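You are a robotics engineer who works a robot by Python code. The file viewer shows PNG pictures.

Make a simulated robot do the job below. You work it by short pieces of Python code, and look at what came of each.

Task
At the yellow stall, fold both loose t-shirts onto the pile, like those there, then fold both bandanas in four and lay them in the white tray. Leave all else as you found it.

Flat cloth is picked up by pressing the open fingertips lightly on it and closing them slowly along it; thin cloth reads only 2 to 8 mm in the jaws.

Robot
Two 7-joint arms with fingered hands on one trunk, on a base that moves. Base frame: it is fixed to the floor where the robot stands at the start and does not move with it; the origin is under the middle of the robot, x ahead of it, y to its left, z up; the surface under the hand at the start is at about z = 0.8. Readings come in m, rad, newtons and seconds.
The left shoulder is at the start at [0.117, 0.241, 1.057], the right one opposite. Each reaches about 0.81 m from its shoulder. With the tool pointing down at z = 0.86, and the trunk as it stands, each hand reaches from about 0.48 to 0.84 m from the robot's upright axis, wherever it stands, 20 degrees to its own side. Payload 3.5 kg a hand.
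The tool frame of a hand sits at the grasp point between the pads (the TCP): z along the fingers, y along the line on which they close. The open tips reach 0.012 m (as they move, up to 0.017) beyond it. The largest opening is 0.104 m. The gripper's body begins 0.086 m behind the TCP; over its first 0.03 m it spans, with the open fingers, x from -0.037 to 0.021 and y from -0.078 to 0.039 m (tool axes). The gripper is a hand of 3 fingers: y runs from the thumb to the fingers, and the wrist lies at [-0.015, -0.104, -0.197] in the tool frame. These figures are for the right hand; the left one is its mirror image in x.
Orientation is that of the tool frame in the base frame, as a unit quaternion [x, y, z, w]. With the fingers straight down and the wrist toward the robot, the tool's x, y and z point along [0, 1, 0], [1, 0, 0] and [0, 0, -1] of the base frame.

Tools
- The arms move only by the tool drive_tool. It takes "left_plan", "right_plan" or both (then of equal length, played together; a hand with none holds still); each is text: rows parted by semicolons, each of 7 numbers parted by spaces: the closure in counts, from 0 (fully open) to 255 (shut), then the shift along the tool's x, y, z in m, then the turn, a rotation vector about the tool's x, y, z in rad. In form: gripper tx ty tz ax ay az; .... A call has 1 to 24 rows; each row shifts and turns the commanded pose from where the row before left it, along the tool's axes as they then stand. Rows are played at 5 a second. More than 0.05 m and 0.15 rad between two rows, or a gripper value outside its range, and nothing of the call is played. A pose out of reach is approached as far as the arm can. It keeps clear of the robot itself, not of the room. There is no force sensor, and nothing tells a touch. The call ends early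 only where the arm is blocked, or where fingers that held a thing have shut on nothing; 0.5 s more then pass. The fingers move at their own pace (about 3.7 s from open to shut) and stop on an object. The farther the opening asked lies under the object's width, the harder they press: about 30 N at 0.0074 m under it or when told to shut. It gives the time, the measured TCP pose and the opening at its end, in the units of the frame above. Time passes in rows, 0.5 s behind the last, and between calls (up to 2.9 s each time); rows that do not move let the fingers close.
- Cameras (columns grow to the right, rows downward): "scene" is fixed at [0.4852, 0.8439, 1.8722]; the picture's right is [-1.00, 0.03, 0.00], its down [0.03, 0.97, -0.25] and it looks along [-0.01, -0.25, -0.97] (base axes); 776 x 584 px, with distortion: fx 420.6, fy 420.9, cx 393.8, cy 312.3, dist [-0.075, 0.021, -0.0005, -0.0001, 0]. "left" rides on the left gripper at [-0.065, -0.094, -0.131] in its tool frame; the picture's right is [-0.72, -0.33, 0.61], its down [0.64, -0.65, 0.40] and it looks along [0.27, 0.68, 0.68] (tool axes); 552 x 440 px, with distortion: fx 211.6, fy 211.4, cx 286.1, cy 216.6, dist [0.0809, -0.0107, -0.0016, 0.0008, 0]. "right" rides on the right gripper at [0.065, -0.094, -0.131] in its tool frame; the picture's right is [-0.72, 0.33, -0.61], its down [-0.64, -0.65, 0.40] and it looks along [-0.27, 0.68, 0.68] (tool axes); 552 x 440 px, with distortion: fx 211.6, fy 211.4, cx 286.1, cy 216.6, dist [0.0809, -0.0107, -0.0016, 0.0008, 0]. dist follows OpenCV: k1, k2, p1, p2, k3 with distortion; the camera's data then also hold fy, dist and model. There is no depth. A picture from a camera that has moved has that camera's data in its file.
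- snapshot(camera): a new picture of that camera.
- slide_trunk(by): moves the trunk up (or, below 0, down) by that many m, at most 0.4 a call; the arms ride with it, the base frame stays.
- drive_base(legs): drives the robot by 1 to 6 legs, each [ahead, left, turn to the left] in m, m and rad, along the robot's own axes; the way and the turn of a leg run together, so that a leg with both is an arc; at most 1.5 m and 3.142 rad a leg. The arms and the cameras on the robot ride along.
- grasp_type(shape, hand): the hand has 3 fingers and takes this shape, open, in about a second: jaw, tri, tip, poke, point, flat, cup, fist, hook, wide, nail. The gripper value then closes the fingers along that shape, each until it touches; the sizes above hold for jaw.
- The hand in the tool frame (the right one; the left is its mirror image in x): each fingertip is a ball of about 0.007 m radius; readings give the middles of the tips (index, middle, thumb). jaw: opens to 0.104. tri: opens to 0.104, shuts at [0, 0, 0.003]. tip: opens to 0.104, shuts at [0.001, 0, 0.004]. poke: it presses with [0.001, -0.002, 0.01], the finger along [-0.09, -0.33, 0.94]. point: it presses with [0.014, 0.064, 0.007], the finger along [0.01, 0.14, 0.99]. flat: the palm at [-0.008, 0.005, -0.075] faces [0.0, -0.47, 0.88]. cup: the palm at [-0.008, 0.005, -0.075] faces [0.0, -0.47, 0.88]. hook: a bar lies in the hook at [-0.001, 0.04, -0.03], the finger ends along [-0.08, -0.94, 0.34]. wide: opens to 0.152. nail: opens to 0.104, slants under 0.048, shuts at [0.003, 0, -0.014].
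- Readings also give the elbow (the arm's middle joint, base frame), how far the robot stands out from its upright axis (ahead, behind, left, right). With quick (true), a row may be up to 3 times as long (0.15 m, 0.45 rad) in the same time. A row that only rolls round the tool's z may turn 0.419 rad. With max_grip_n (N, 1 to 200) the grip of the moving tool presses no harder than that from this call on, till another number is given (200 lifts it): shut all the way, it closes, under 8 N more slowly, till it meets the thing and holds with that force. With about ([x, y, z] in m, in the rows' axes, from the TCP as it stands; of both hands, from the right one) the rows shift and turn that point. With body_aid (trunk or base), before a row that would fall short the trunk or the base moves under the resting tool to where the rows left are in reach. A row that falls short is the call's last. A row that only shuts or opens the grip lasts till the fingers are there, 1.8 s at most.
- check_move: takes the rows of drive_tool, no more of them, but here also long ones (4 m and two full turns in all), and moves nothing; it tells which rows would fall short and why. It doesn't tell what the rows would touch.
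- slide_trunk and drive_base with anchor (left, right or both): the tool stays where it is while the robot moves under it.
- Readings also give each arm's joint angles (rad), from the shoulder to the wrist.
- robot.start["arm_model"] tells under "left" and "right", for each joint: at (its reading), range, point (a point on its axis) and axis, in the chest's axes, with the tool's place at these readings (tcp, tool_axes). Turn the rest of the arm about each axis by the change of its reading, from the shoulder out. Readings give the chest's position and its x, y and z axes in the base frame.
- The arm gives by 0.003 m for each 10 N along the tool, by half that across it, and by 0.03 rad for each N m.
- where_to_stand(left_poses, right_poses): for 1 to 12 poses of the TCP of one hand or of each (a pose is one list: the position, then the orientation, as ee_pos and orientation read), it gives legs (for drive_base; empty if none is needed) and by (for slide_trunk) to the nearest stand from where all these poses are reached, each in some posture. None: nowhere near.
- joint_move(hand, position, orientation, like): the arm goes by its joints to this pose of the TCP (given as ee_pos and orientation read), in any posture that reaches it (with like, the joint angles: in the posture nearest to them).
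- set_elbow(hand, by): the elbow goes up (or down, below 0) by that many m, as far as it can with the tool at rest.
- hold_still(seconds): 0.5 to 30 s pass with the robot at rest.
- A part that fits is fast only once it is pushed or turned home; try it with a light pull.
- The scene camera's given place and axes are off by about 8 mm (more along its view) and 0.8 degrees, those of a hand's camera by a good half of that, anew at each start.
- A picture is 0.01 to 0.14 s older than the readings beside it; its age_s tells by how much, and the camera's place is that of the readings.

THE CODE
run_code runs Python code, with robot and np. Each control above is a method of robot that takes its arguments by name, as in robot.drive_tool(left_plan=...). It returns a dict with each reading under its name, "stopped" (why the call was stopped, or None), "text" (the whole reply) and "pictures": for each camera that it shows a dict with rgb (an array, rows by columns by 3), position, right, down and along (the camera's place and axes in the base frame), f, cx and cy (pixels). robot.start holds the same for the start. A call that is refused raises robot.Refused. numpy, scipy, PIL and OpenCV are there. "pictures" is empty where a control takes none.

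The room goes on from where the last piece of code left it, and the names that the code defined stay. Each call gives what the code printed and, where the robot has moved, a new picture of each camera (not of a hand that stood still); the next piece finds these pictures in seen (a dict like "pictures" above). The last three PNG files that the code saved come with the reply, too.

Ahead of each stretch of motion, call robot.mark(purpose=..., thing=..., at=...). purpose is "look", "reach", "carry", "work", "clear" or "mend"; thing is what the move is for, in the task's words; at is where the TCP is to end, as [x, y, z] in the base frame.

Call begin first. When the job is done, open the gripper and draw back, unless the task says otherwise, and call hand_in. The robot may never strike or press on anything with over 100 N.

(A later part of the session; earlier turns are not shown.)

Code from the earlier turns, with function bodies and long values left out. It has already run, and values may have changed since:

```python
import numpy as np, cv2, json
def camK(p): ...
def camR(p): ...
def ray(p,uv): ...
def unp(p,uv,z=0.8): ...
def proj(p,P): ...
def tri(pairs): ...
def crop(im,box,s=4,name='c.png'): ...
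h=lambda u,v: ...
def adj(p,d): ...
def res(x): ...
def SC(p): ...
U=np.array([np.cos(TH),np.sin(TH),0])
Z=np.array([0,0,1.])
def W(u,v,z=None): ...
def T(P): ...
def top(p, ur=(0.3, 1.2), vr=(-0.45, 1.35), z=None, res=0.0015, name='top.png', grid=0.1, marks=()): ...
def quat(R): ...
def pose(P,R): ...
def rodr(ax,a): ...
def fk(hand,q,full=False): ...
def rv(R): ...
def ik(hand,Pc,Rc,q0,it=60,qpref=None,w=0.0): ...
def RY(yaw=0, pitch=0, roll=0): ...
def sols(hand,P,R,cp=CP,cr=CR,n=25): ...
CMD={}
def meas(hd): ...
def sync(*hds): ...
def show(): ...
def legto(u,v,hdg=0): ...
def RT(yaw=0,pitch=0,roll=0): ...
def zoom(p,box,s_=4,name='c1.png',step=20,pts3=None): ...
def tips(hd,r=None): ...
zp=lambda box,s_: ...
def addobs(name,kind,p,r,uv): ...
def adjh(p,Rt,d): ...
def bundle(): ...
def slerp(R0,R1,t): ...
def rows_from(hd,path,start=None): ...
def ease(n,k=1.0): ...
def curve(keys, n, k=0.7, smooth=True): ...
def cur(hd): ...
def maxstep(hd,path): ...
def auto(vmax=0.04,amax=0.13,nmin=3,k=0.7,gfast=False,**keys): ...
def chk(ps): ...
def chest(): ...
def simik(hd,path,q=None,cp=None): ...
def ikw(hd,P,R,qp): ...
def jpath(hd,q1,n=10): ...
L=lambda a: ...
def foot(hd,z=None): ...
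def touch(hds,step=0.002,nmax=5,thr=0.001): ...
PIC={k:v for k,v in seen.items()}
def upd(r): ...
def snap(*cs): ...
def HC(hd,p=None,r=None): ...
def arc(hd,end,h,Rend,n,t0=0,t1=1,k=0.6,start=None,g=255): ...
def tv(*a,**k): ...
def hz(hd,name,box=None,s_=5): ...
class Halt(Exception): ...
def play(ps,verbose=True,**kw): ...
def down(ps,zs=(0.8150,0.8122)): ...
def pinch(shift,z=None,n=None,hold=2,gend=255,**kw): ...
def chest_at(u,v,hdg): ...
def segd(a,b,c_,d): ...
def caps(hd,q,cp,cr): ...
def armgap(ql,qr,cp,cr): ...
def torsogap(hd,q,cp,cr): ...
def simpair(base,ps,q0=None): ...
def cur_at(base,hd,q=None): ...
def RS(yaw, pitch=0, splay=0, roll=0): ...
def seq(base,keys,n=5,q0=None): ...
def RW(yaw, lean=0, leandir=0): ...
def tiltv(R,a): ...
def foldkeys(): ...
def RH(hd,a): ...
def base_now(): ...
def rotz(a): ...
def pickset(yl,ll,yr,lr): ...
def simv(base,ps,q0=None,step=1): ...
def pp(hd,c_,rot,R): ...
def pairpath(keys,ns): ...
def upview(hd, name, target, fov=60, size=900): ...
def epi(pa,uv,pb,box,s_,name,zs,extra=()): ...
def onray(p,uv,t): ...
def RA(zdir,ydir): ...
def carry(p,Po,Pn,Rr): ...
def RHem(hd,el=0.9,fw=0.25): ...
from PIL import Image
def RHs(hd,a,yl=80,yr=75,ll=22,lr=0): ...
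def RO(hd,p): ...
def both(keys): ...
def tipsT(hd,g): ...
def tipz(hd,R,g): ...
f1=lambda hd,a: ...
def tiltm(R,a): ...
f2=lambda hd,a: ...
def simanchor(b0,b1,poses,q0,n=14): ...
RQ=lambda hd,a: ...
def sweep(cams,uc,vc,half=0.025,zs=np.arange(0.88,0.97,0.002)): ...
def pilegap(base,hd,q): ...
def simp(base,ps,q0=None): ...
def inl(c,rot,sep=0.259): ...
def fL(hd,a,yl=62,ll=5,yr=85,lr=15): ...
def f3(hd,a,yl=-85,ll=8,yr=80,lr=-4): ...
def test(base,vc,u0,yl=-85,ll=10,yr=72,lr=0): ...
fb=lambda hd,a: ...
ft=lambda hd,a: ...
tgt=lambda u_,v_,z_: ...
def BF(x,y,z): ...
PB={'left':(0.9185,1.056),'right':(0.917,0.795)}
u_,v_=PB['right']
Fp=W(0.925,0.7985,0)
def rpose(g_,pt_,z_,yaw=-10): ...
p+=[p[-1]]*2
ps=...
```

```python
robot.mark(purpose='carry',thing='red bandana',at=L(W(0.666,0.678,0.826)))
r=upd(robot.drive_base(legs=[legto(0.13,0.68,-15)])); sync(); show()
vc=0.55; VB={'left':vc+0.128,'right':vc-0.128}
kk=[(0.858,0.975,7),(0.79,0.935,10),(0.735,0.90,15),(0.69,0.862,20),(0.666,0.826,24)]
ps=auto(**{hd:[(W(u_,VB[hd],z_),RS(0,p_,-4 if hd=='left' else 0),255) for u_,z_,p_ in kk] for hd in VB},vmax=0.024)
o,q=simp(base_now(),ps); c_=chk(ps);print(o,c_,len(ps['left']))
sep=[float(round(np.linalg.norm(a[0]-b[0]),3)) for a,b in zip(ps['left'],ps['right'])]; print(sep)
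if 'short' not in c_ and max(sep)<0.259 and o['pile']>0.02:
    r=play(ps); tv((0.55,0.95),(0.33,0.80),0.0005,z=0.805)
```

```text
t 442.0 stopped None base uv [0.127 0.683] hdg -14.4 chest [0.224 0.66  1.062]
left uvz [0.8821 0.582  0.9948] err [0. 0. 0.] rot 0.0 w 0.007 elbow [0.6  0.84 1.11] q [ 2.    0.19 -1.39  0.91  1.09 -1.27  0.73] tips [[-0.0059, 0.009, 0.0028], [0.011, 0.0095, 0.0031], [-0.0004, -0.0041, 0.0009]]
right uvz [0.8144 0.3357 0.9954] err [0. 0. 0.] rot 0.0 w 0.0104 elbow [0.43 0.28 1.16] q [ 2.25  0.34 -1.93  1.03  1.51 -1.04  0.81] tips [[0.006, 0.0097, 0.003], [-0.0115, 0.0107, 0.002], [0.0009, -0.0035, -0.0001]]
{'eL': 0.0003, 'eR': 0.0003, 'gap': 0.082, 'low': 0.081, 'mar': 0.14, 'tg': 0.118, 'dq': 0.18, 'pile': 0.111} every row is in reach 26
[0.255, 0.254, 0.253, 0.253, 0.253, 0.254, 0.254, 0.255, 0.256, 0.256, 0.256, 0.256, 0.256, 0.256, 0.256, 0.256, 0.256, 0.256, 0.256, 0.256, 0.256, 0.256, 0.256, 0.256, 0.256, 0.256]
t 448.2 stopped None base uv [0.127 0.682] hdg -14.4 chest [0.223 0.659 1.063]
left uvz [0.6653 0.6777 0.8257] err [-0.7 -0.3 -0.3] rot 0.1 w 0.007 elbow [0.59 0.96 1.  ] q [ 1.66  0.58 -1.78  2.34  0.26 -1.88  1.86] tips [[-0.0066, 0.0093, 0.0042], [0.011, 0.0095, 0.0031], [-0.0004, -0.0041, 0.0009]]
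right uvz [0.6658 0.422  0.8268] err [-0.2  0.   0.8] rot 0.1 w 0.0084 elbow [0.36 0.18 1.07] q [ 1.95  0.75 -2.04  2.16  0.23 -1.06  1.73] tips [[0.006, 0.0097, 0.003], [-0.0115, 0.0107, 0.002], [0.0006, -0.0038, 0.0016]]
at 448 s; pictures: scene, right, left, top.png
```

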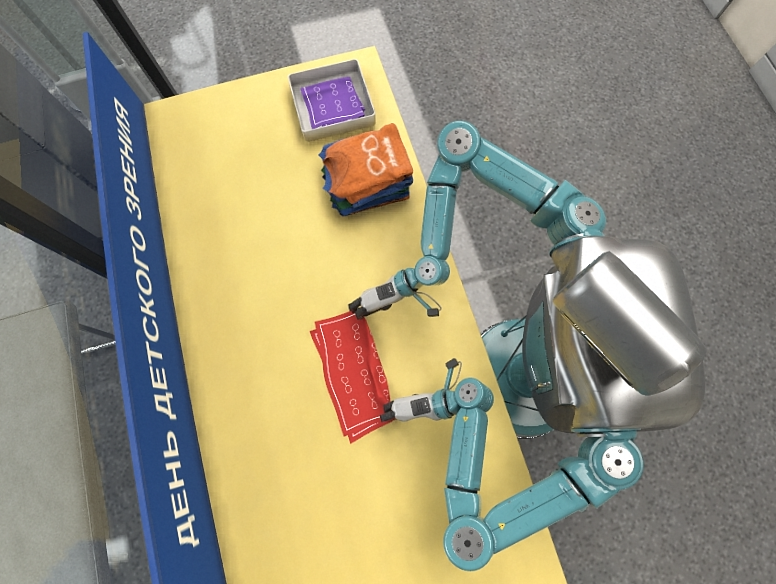

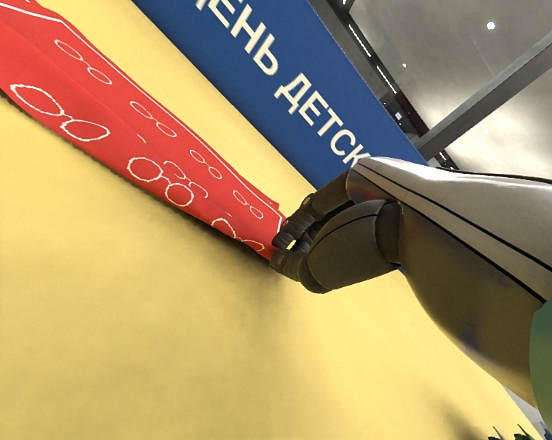

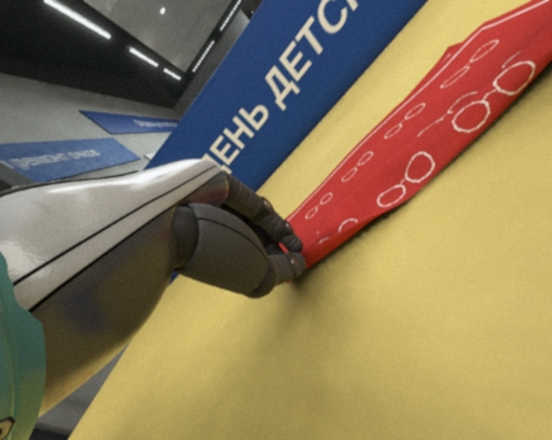

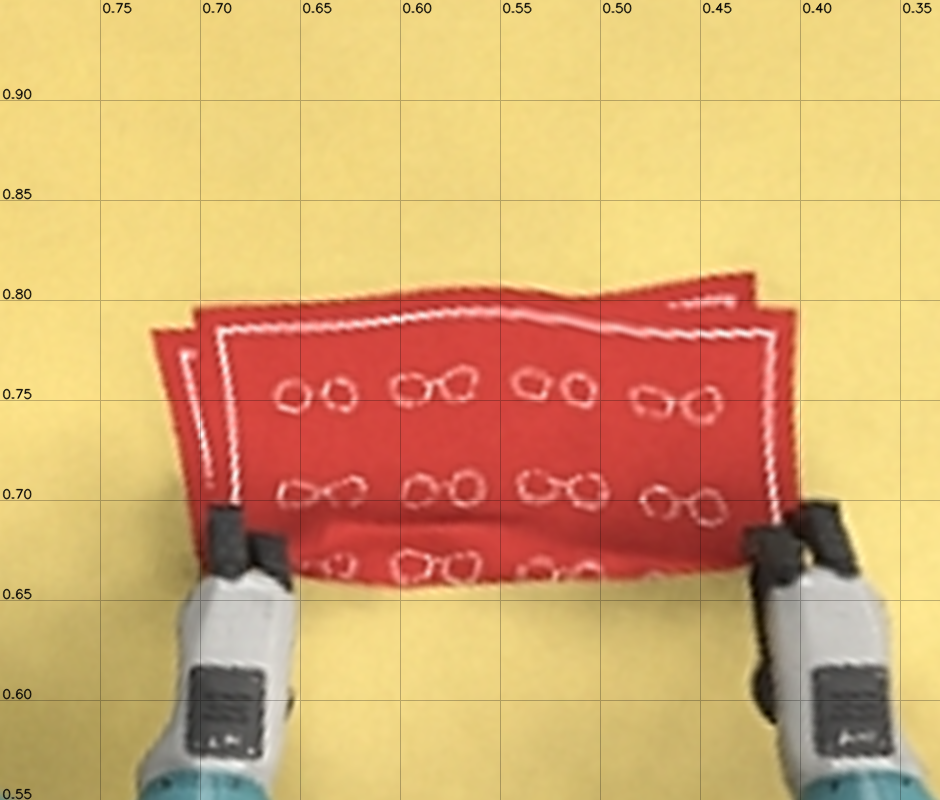

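```python
robot.mark(purpose='clear',thing='red bandana',at=L(W(0.62,VB['left'],0.865)))
ps={}
for hd in VB:
    P,R=CMD[hd]; sp=-4 if hd=='left' else 0; p=[]; P1_=P-0.005*Z-0.002*U
    for i in range(1,6): p.append((P+(P1_-P)*i/5,slerp(R,RS(0,14,sp),i/5),255-17*i))
    p+=curve([p[-1],(W(0.645,VB[hd],0.820),RS(0,2,sp),165),(W(0.618,VB[hd],0.822),RS(0,-6,sp),165),(W(0.615,VB[hd],0.865),RS(0,-4,sp),165)],10,k=0.4)
    ps[hd]=p
o,q=simp(base_now(),ps); c_=chk(ps);print(o,c_,[maxstep(hd,ps[hd]) for hd in ps])
if 'short' not in c_:
    r=play(ps); tv((0.55,0.90),(0.35,0.77),0.0004,z=0.805)
```

```text
{'eL': 0.0003, 'eR': 0.0002, 'gap': 0.093, 'low': 0.085, 'mar': 0.16, 'tg': 0.12, 'dq': 0.1, 'pile': 0.109} every row is in reach [(np.float64(0.01609747639727912), np.float64(0.06001833216061542)), (np.float64(0.01609747639727912), np.float64(0.06001833216061541))]
t 451.8 stopped None base uv [0.127 0.682] hdg -14.4 chest [0.224 0.659 1.063]
left uvz [0.6145 0.6769 0.8651] err [-0.5 -1.1  0.1] rot 0.3 w 0.0342 elbow [0.6  0.97 1.04] q [ 1.76  0.63 -1.44  2.3   1.01 -1.8   1.76] tips [[-0.0064, 0.0257, 0.0045], [0.0106, 0.025, 0.0046], [0.0001, -0.0259, 0.0026]]
right uvz [0.6143 0.4218 0.8654] err [-0.7 -0.2  0.4] rot 0.1 w 0.0363 elbow [0.36 0.2  1.15] q [ 2.29  0.69 -2.06  2.08  1.21 -1.    1.27] tips [[0.0054, 0.0245, 0.0041], [-0.0113, 0.0252, 0.004], [0.0007, -0.0262, 0.0036]]
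at 452 s; pictures: scene, right, left, top.png
```

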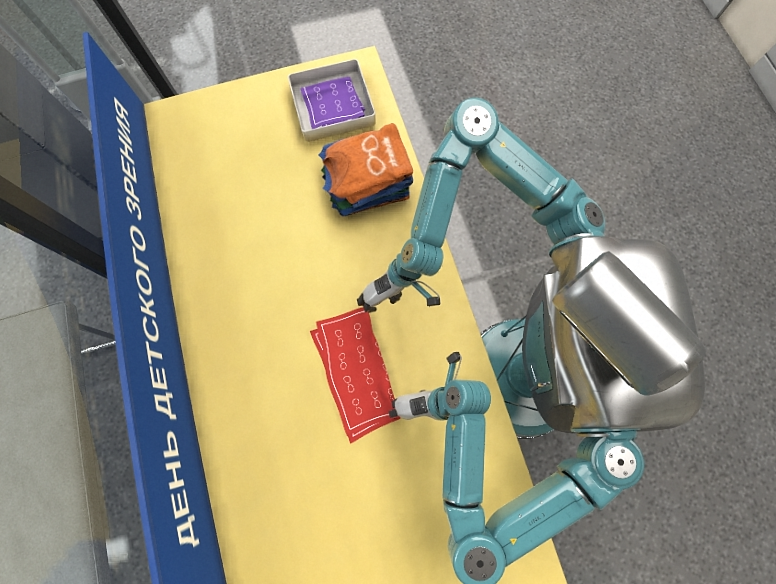

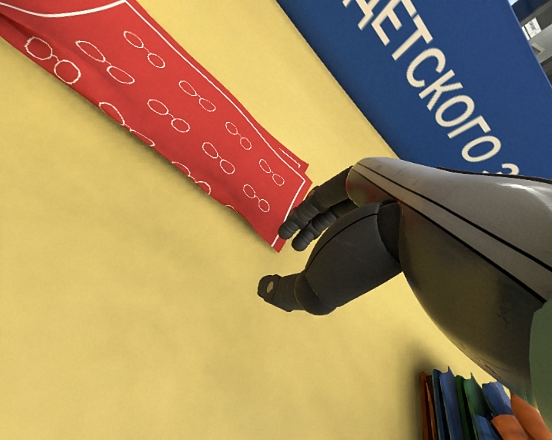

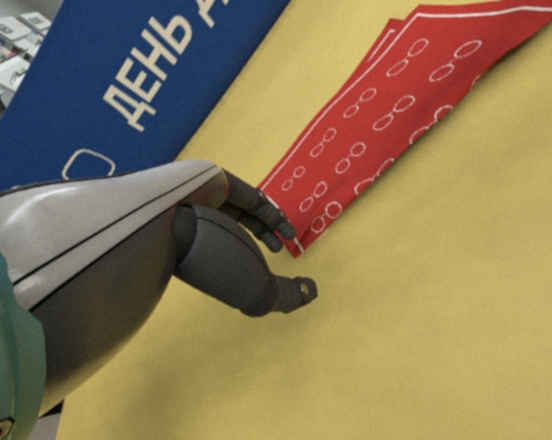

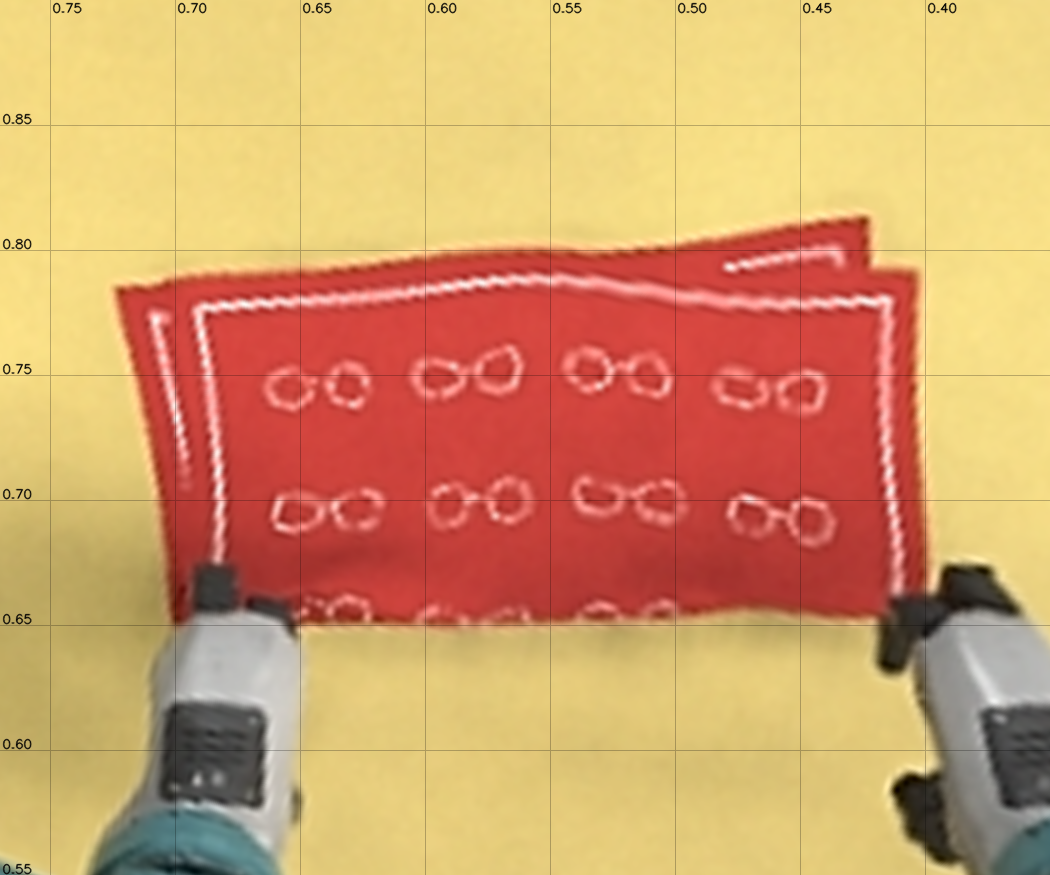

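```python
GM=148
PM={'left':(0.775,0.566),'right':(0.664,0.555)}
def fr(hd,pt=0): return RT(-85 if hd=='left' else 92,pt)
robot.mark(purpose='reach',thing='red bandana, middle line',at=L(W(*PM['left'],0.812)))
ps=auto(left=[(W(0.705,0.66,0.875),RW(-45,3,0),GM),(W(PM['left'][0],PM['left'][1]+0.004,0.85),fr('left',0.5),GM),(W(*PM['left'],0.823),fr('left',0.5),GM)],right=[(W(0.635,0.47,0.872),RW(45,0,0),GM),(W(PM['right'][0],PM['right'][1]-0.004,0.85),fr('right',0.5),GM),(W(*PM['right'],0.823),fr('right',0.5),GM)],amax=0.14,k=0.85)
ps=down(ps,zs=(0.8172,0.8138,0.8110))
o,q=simp(base_now(),ps); c_=chk(ps);print(o,c_,len(ps['left']))
if 'short' not in c_ and o['gap']>0.015:
    r=play(ps)
    robot.mark(purpose='work',thing='red bandana, fold in four',at=L(W(*PM['left'],1.0)))
    r=pinch({'left':0.0,'right':0.0},z=0.8100,n=12,max_grip_n=12)
    tv((0.55,0.90),(0.35,0.77),0.0004,z=0.805)
    hz('left','c1.png',(200,80,520,420),3); hz('right','c2.png',(130,130,420,440),3)
    for hd in PM: print(hd,T(tips(hd)).round(4))
```

```text
{'eL': 0.0002, 'eR': 0.0003, 'gap': 0.04, 'low': 0.117, 'mar': 0.22, 'tg': 0.123, 'dq': 0.25, 'pile': 0.134} every row is in reach 21
t 456.5 stopped None base uv [0.127 0.682] hdg -14.4 chest [0.223 0.659 1.062]
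left uvz [0.7743 0.5646 0.8138] err [-0.7 -1.4  2.8] rot 0.1 w 0.0422 elbow [0.6  0.89 1.  ] q [ 1.65  0.35 -1.36  1.1   1.69 -1.04 -0.59] tips [[-0.0059, 0.029, 0.0047], [0.0106, 0.0279, 0.0038], [0.0004, -0.0299, 0.0029]]
right uvz [0.6638 0.555  0.813 ] err [-0.2 -0.   2. ] rot 0.2 w 0.0437 elbow [0.45 0.29 1.04] q [ 1.8   0.28 -1.66  1.24  2.13 -1.09 -1.07] tips [[0.0055, 0.0284, 0.0039], [-0.0106, 0.0291, 0.0044], [0.0004, -0.0297, 0.0029]]
t 460.1 stopped None base uv [0.127 0.682] hdg -14.4 chest [0.223 0.659 1.062]
left uvz [0.7741 0.5644 0.8124] err [-0.9 -1.6  2.4] rot 0.1 w 0.0103 elbow [0.6  0.89 1.  ] q [ 1.64  0.35 -1.36  1.1   1.69 -1.04 -0.59] tips [[-0.0061, 0.0099, 0.0035], [0.0111, 0.009, 0.0023], [-0.0029, -0.006, 0.0009]]
right uvz [0.6642 0.5556 0.8121] err [0.2 0.6 2.1] rot 0.3 w 0.0144 elbow [0.45 0.29 1.04] q [ 1.79  0.28 -1.66  1.24  2.13 -1.08 -1.07] tips [[0.0054, 0.0111, 0.0021], [-0.0112, 0.0125, 0.0031], [0.0015, -0.0051, 0.0001]]
left [[0.7689 0.554  0.809 ]
 [0.786  0.5564 0.8102]
 [0.7707 0.5701 0.8114]]
right [[0.6585 0.5665 0.8102]
 [0.675  0.5685 0.8092]
 [0.6629 0.5504 0.8119]]
at 460 s; pictures: scene, right, left, top.png, c1.png, c2.png
```

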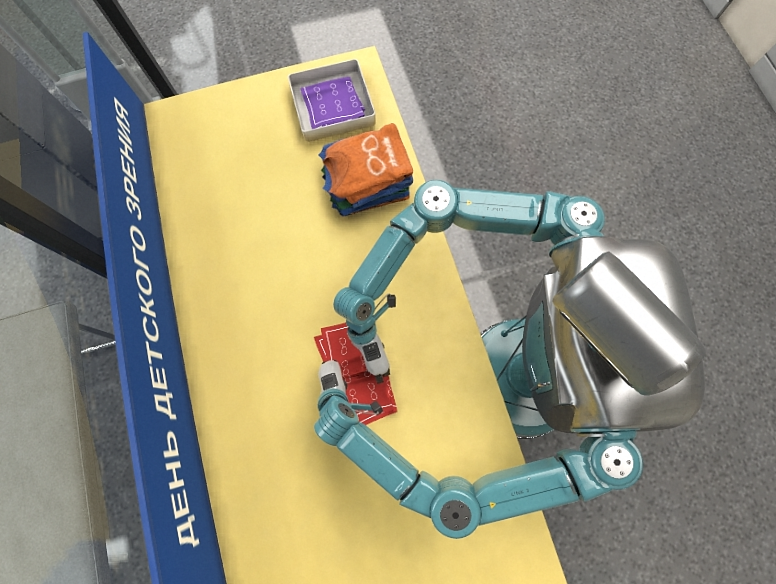

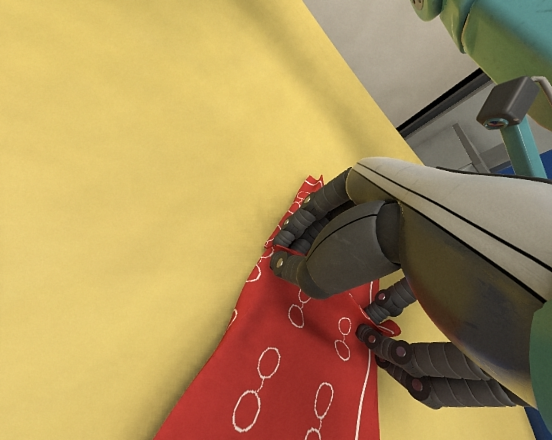

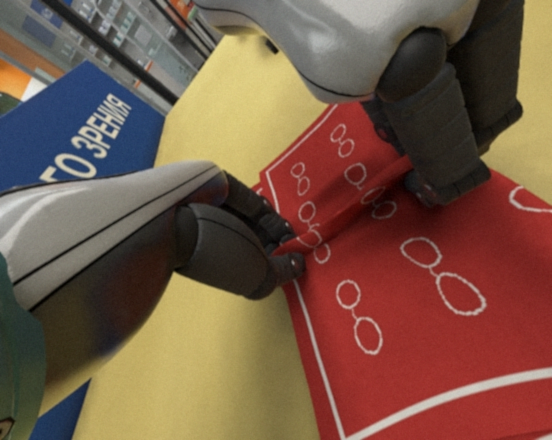

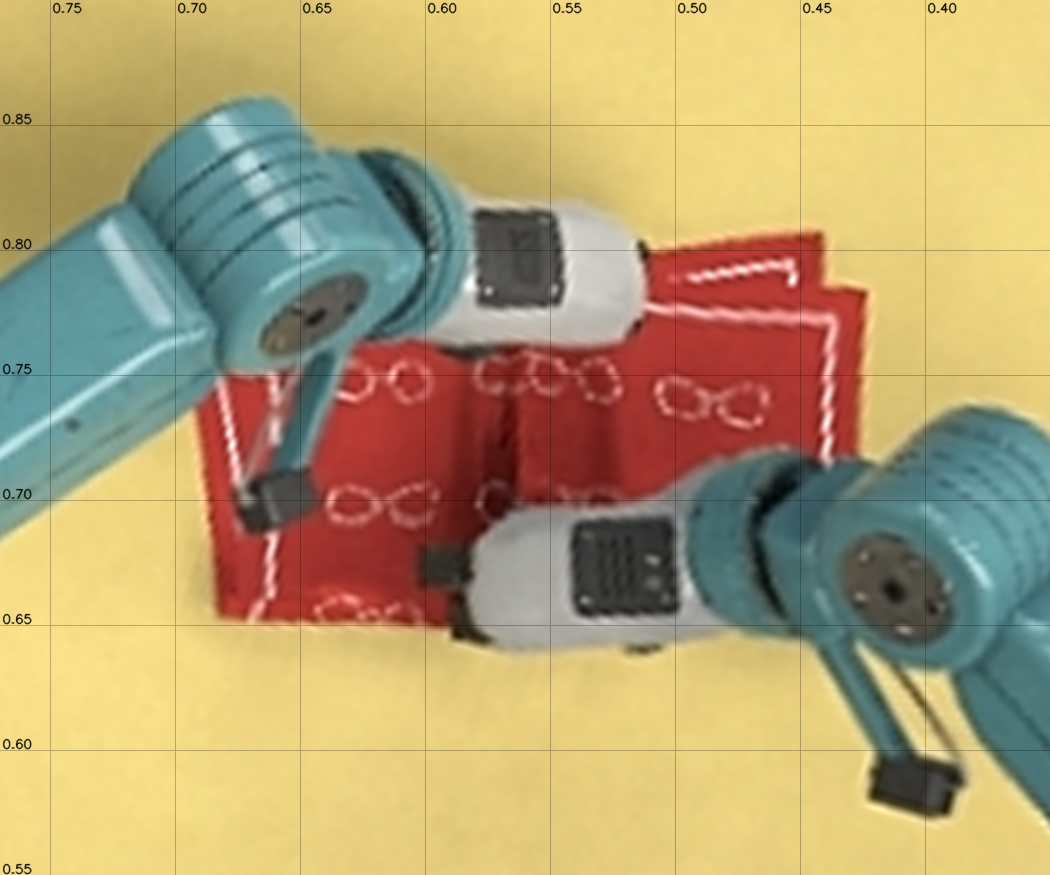

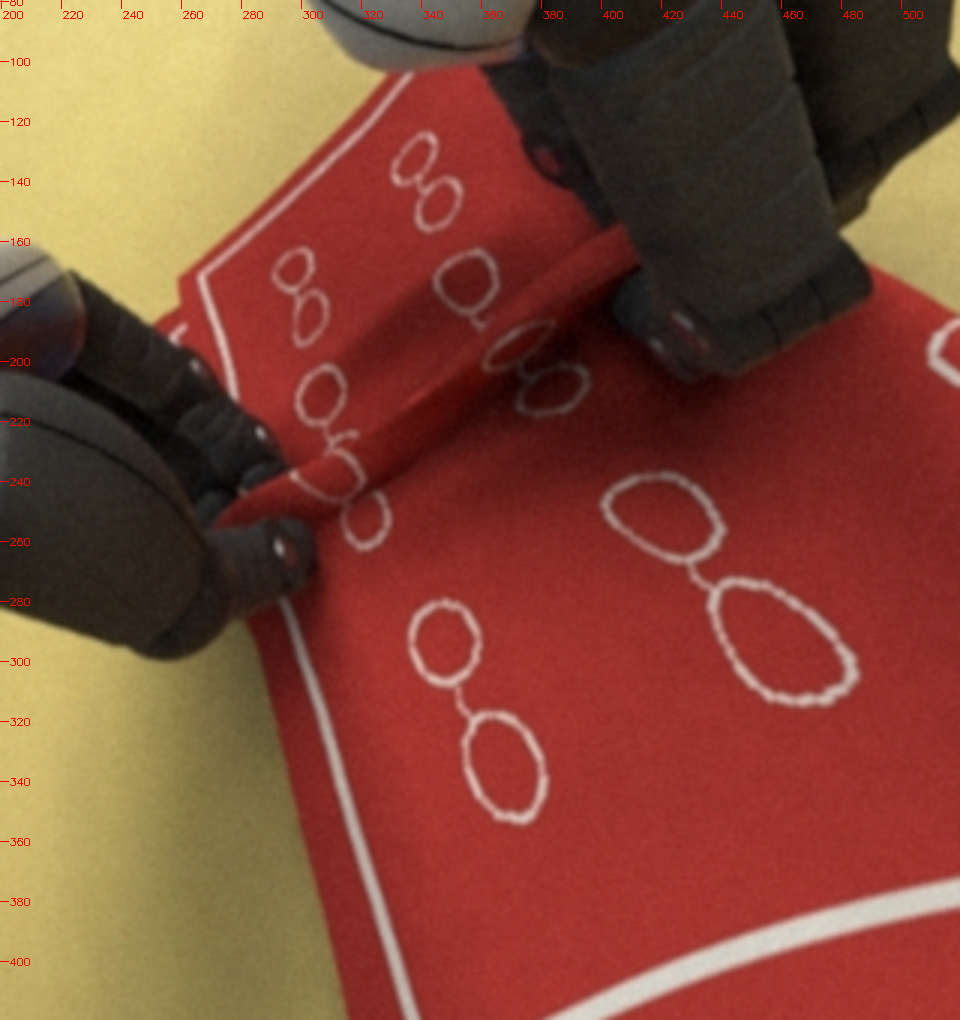

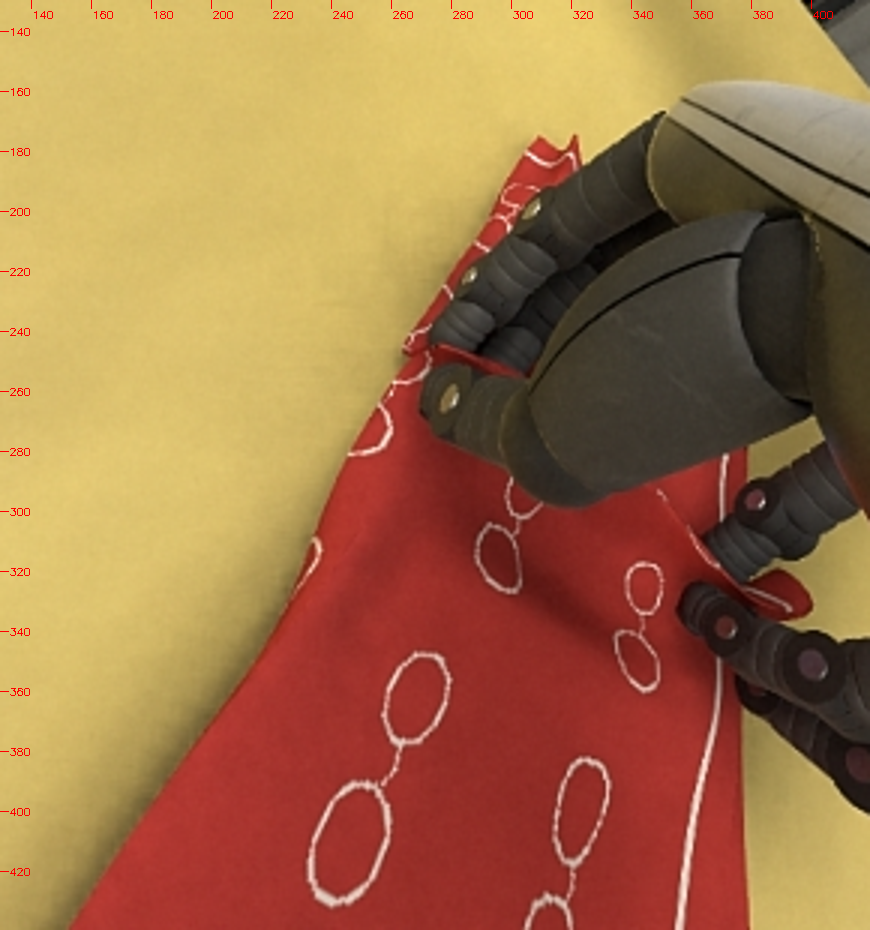

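```python
ps=auto(left=[(W(0.774,0.564,0.95),fr('left',0.5),255),(W(0.775,0.562,1.11),RT(-88,0),255)],right=[(W(0.664,0.556,0.95),fr('right',0.5),255),(W(0.664,0.558,1.11),RT(90,0),255)],vmax=0.026,k=0.8)
o,q=simp(base_now(),ps); c_=chk(ps);print(o,c_,len(ps['left']))
if 'short' not in c_:
    r=play(ps)
    if min(r['left_width'],r['right_width'])>0.004:
        robot.mark(purpose='carry',thing='red bandana',at=L(W(0.626,-0.295,0.835)))
        r=upd(robot.drive_base(legs=[legto(0.0,-0.10,-15)])); sync(); show()
        snap('left','right','scene')
        zoom(SC(PIC['scene']),(260,0,400,150),6,'c1.png',step=10); upview('right','c2.png',W(0.58,-0.22,0.9),fov=80,size=700)
```

```text
{'eL': 0.005, 'eR': 0.0003, 'gap': 0.035, 'low': 0.121, 'mar': 0.16, 'tg': 0.125, 'dq': 0.17, 'pile': 0.133} left hand would fall short: row 17 (row 17: the arm is stretched; short by 0.005 m and 0.0 rad; the last pose is in reach with the trunk moved by 0.05 m; with body_aid the robot looks for a place from which the rows are in reach) 17
at 460 s; pictures: scene
```

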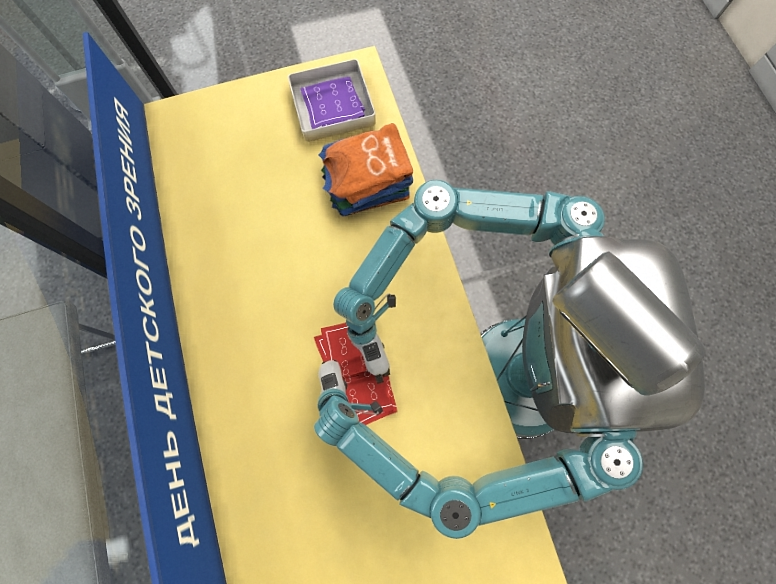

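```python
ps=auto(left=[(W(0.772,0.564,0.95),fr('left',0.5),255),(W(0.752,0.562,1.11),RT(-88,0),255)],right=[(W(0.662,0.556,0.95),fr('right',0.5),255),(W(0.641,0.558,1.11),RT(90,0),255)],vmax=0.026,k=0.8)
o,q=simp(base_now(),ps); c_=chk(ps);print(o,c_,len(ps['left']))
if 'short' not in c_:
    r=play(ps)
    if min(r['left_width'],r['right_width'])>0.004:
        robot.mark(purpose='carry',thing='red bandana',at=L(W(0.626,-0.295,0.835)))
        r=upd(robot.drive_base(legs=[legto(0.0,-0.10,-15)])); sync(); show()
        snap('left','right','scene')
        zoom(SC(PIC['scene']),(260,0,400,150),6,'c1.png',step=10); upview('right','c2.png',W(0.58,-0.22,0.9),fov=80,size=700)
```

```text
{'eL': 0.0003, 'eR': 0.0003, 'gap': 0.038, 'low': 0.121, 'mar': 0.43, 'tg': 0.153, 'dq': 0.06, 'pile': 0.133} every row is in reach 17
t 464.3 stopped None base uv [0.127 0.682] hdg -14.4 chest [0.223 0.66  1.065]
left uvz [0.7513 0.561  1.1098] err [-0.7 -1.  -0.2] rot 0.3 w 0.0099 elbow [0.58 0.83 1.17] q [ 2.18  0.13 -1.19  0.66  1.86 -1.57 -0.59] tips [[-0.0061, 0.0099, 0.0035], [0.0109, 0.0076, 0.0019], [-0.0029, -0.006, 0.0009]]
right uvz [0.641  0.5578 1.1105] err [-0.  -0.2  0.5] rot 0.3 w 0.0112 elbow [0.43 0.33 1.2 ] q [ 2.3   0.19 -1.49  0.99  2.4  -1.54 -0.86] tips [[0.0054, 0.0111, 0.0021], [-0.0115, 0.0106, 0.0035], [0.0015, -0.0051, 0.0001]]
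t 468.6 stopped None base uv [ 0.001 -0.095] hdg -15.8 chest [ 0.09  -0.118  1.065]
left uvz [ 0.6172 -0.2243  1.1098] err [0. 0. 0.] rot 0.0 w 0.0099 elbow [0.45 0.04 1.17] q [ 2.18  0.13 -1.19  0.67  1.86 -1.57 -0.59] tips [[-0.0061, 0.0099, 0.0035], [0.0109, 0.0076, 0.0019], [-0.0029, -0.006, 0.0009]]
right uvz [ 0.5073 -0.2262  1.1103] err [0. 0. 0.] rot 0.0 w 0.0112 elbow [ 0.29 -0.45  1.2 ] q [ 2.3   0.18 -1.49  0.99  2.4  -1.54 -0.86] tips [[0.0054, 0.0111, 0.0021], [-0.0115, 0.0106, 0.0035], [0.0015, -0.0051, 0.0001]]
at 469 s; pictures: scene, right, left, c1.png, c2.png
```

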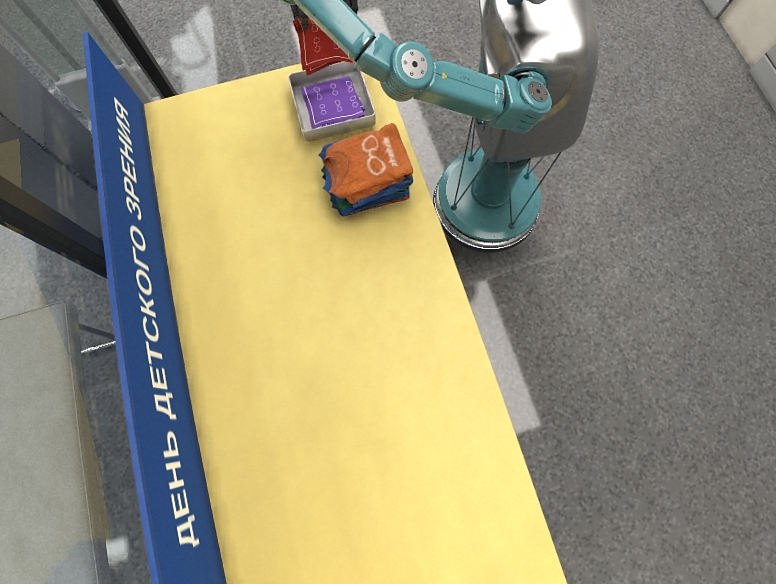

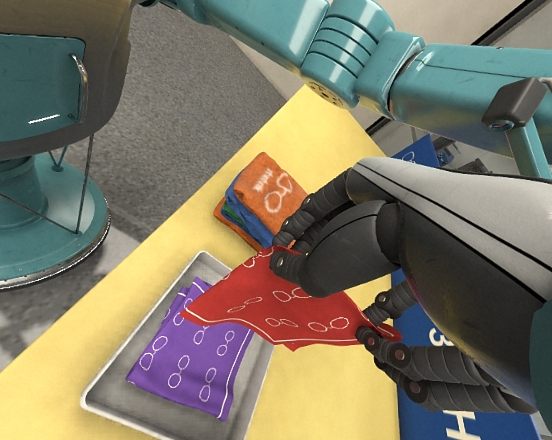

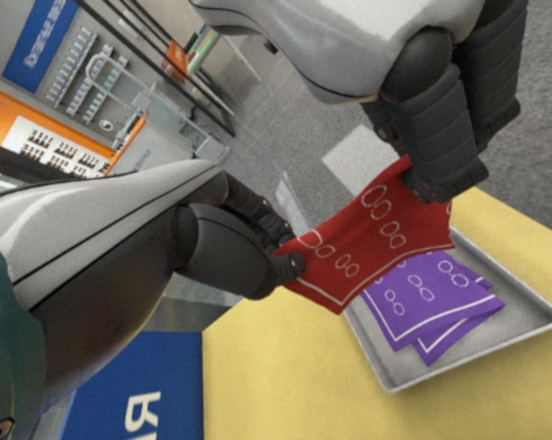

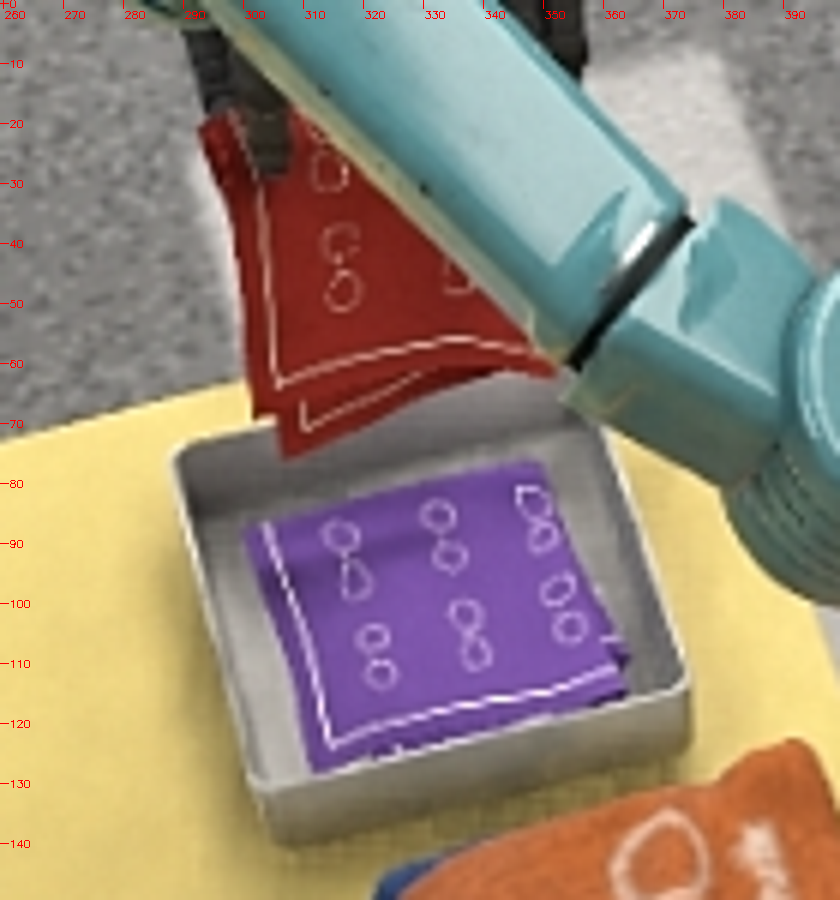

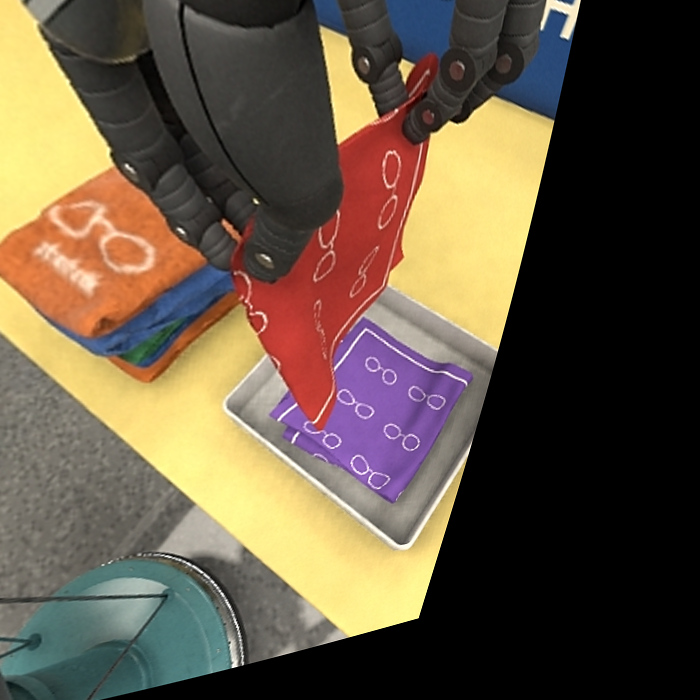

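```python
pr=HC('right'); pl=HC('left'); sc=SC(PIC['scene']); z_=zp((260,0),6)
for n_,prs in dict(nearL=[(pr,(200,250)),(sc,z_(692,692))],farL=[(pl,(388,393)),(sc,z_(250,788))],c_far=[(pl,(338,316)),(sc,z_(256,416))]).items():
    X,e=tri(prs);print(n_,T(X).round(3),np.round(e,4))
for p,uv in((pr,(200,250)),(pr,(80,405)),(pl,(388,393)),(sc,z_(168,452))): print(T(unp(p,uv,0.850)).round(3))
print([T(unp(pr,(181,314),zz)).round(3) for zz in(0.965,0.975,0.985)],[T(unp(pr,(293,351),zz)).round(3) for zz in(0.965,0.975,0.985)])
s0=SC(robot.start['pictures']['scene'])
a=np.array(Image.fromarray(s0['rgb']).crop((280,50,390,150)).resize((660,600),Image.BICUBIC)); b=np.array(Image.fromarray(sc['rgb']).crop((280,50,390,150)).resize((660,600),Image.BICUBIC))
Image.fromarray(np.hstack([a,b])).save('c1.png')
```

```text
nearL [ 0.476 -0.14   0.846] [0.0007 0.0007]
farL [ 0.693 -0.14   0.854] [0.0028 0.0028]
c_far [ 0.647 -0.204  1.004] [0.0007 0.0007]
[ 0.475 -0.142  0.85 ]
[ 0.478 -0.356  0.85 ]
[ 0.692 -0.139  0.85 ]
[ 0.692 -0.357  0.85 ]
[array([ 0.492, -0.265,  0.965]), array([ 0.49 , -0.267,  0.975]), array([ 0.488, -0.269,  0.985])] [array([ 0.651, -0.235,  0.965]), array([ 0.643, -0.238,  0.975]), array([ 0.635, -0.242,  0.985])]
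at 469 s; pictures: c1.png
```

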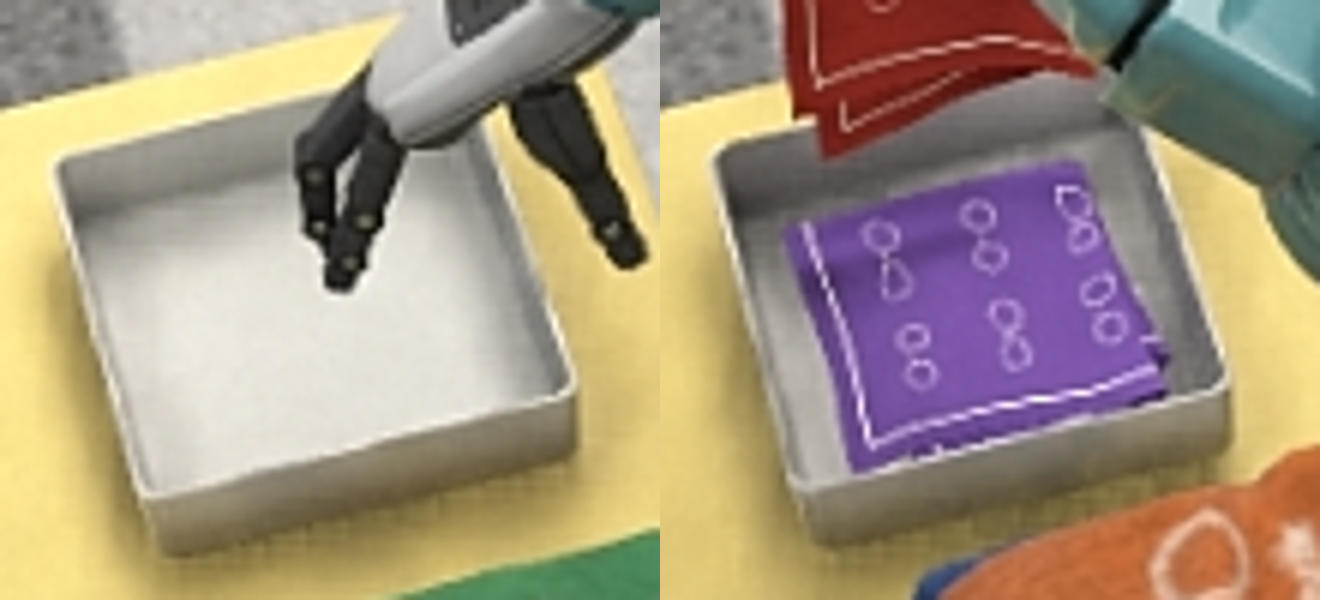

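```python
UT={'left':0.630,'right':0.519}
kk=[(-0.118,1.05,0),(-0.089,0.99,0),(-0.102,0.950,0),(-0.195,0.933,-6),(-0.258,0.90,-10),(-0.286,0.865,-7),(-0.297,0.838,-4)]
ps=auto(**{hd:[(W(UT[hd],v_,z_),ft(hd,a_),255) for v_,z_,a_ in kk] for hd in UT},vmax=0.028,k=0.6)
o,q=simp(base_now(),ps); c_=chk(ps);print(o,c_,len(ps['left']))
if 'short' not in c_ and o['pile']>0.012 and o['gap']>0.015:
    r=play(ps); snap('left','right','scene')
    zoom(SC(PIC['scene']),(270,30,400,160),7,'c1.png',step=10)
```

```text
{'eL': 0.0003, 'eR': 0.0003, 'gap': 0.038, 'low': 0.138, 'mar': 0.33, 'tg': 0.13, 'dq': 0.11, 'pile': 0.025} every row is in reach 26
t 477.4 stopped None base uv [ 0.001 -0.095] hdg -15.8 chest [ 0.09  -0.119  1.065]
left uvz [ 0.6293 -0.2975  0.838 ] err [-0.7 -0.5  0. ] rot 0.3 w 0.0097 elbow [ 0.45 -0.    1.03] q [ 1.72 -0.   -1.3   0.67  1.64 -1.19 -0.7 ] tips [[-0.0053, 0.009, 0.0031], [0.0109, 0.0076, 0.0019], [-0.0029, -0.006, 0.0009]]
right uvz [ 0.5192 -0.2982  0.8376] err [ 0.2 -1.2 -0.4] rot 0.3 w 0.0112 elbow [ 0.28 -0.54  1.05] q [ 1.81  0.48 -1.62  1.31  2.21 -1.15 -1.18] tips [[0.0054, 0.0111, 0.0021], [-0.0115, 0.0106, 0.0035], [0.0015, -0.0051, 0.0001]]
at 477 s; pictures: scene, right, left, c1.png
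```

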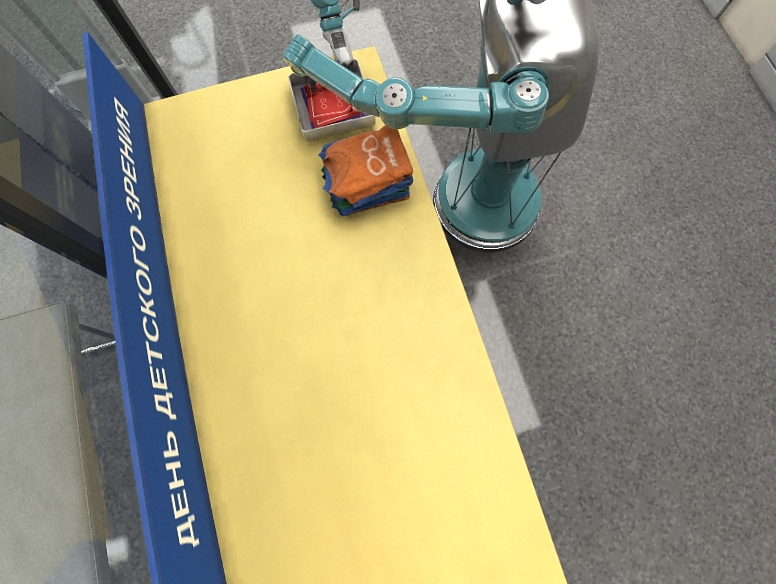

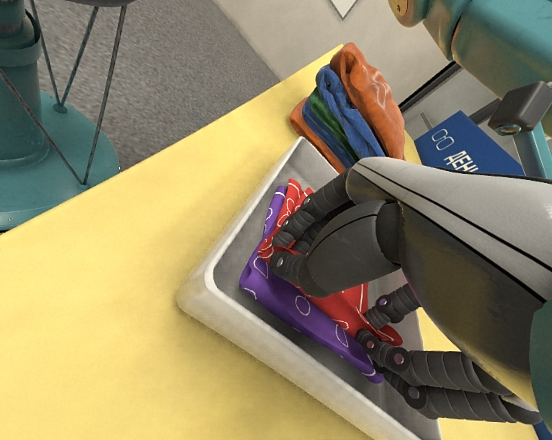

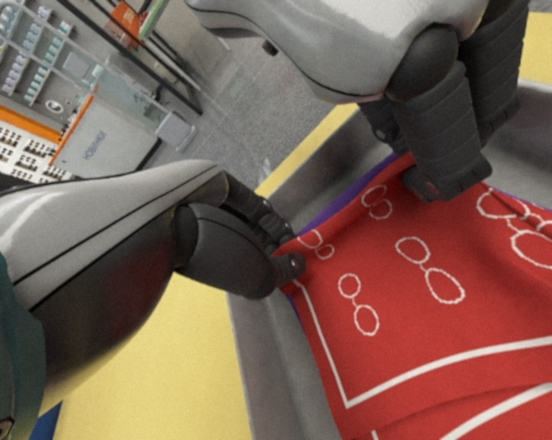

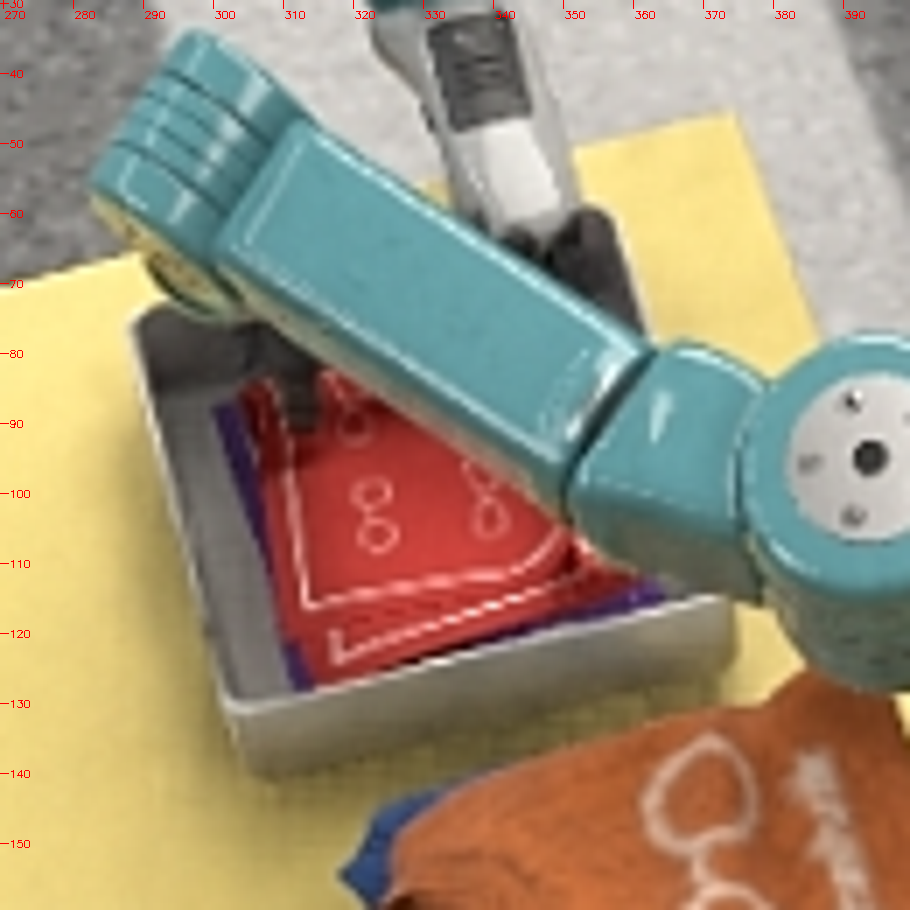

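```python
robot.mark(purpose='clear',thing='red bandana',at=L(W(0.63,-0.27,1.0)))
ps={}
for hd in UT:
    P,R=CMD[hd]; P1_=W(UT[hd],-0.301,0.831); p=[(P+(P1_-P)*0.5,ft(hd,-3),255),(P1_,ft(hd,-2),255)]
    for i in range(1,5): p.append((P1_,ft(hd,-2+0.5*i),255-13*i))
    p+=curve([p[-1],(W(UT[hd],-0.305,0.845),ft(hd,0),203),(W(UT[hd],-0.320,0.878),ft(hd,0),203),(W(UT[hd],-0.31,0.935),ft(hd,0),195),(W(UT[hd],-0.27,1.0),ft(hd,0),180)],12,k=0.6)
    ps[hd]=p
o,q=simp(base_now(),ps); c_=chk(ps);print(o,c_,[maxstep(hd,ps[hd]) for hd in ps])
if 'short' not in c_ and o['gap']>0.015:
    r=play(ps); snap('left','right','scene')
    tv((0.44,0.73),(-0.39,-0.09),0.0004,z=0.818,name='c1.png'); tv((0.44,0.73),(-0.39,-0.09),0.0004,z=0.818,cam='right',name='c2.png'); tv((0.44,0.73),(-0.39,-0.09),0.0004,z=0.818,cam='left',name='c3.png')
```

```text
{'eL': 0.0003, 'eR': 0.0003, 'gap': 0.039, 'low': 0.134, 'mar': 0.39, 'tg': 0.173, 'dq': 0.09, 'pile': 0.031} every row is in reach [(np.float64(0.021096688157383237), np.float64(0.017453292519954276)), (np.float64(0.021096688157383244), np.float64(0.017453292519941554))]
t 481.5 stopped None base uv [ 0.001 -0.095] hdg -15.8 chest [ 0.09  -0.119  1.065]
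left uvz [ 0.6298 -0.27    1.0001] err [-0.2 -0.   0.1] rot 0.3 w 0.0283 elbow [0.46 0.03 1.12] q [ 2.02  0.09 -1.34  0.72  1.89 -1.35 -0.64] tips [[-0.006, 0.0221, 0.0044], [0.0105, 0.0219, 0.0038], [0.0004, -0.024, 0.0027]]
right uvz [ 0.5191 -0.2705  0.9994] err [ 0.1 -0.5 -0.6] rot 0.3 w 0.0296 elbow [ 0.29 -0.51  1.14] q [ 2.12  0.36 -1.56  1.22  2.31 -1.38 -0.97] tips [[0.0063, 0.0219, 0.0034], [-0.011, 0.0216, 0.0038], [0.0003, -0.0232, 0.0035]]
at 481 s; pictures: scene, right, left, c1.png, c2.png, c3.png
```

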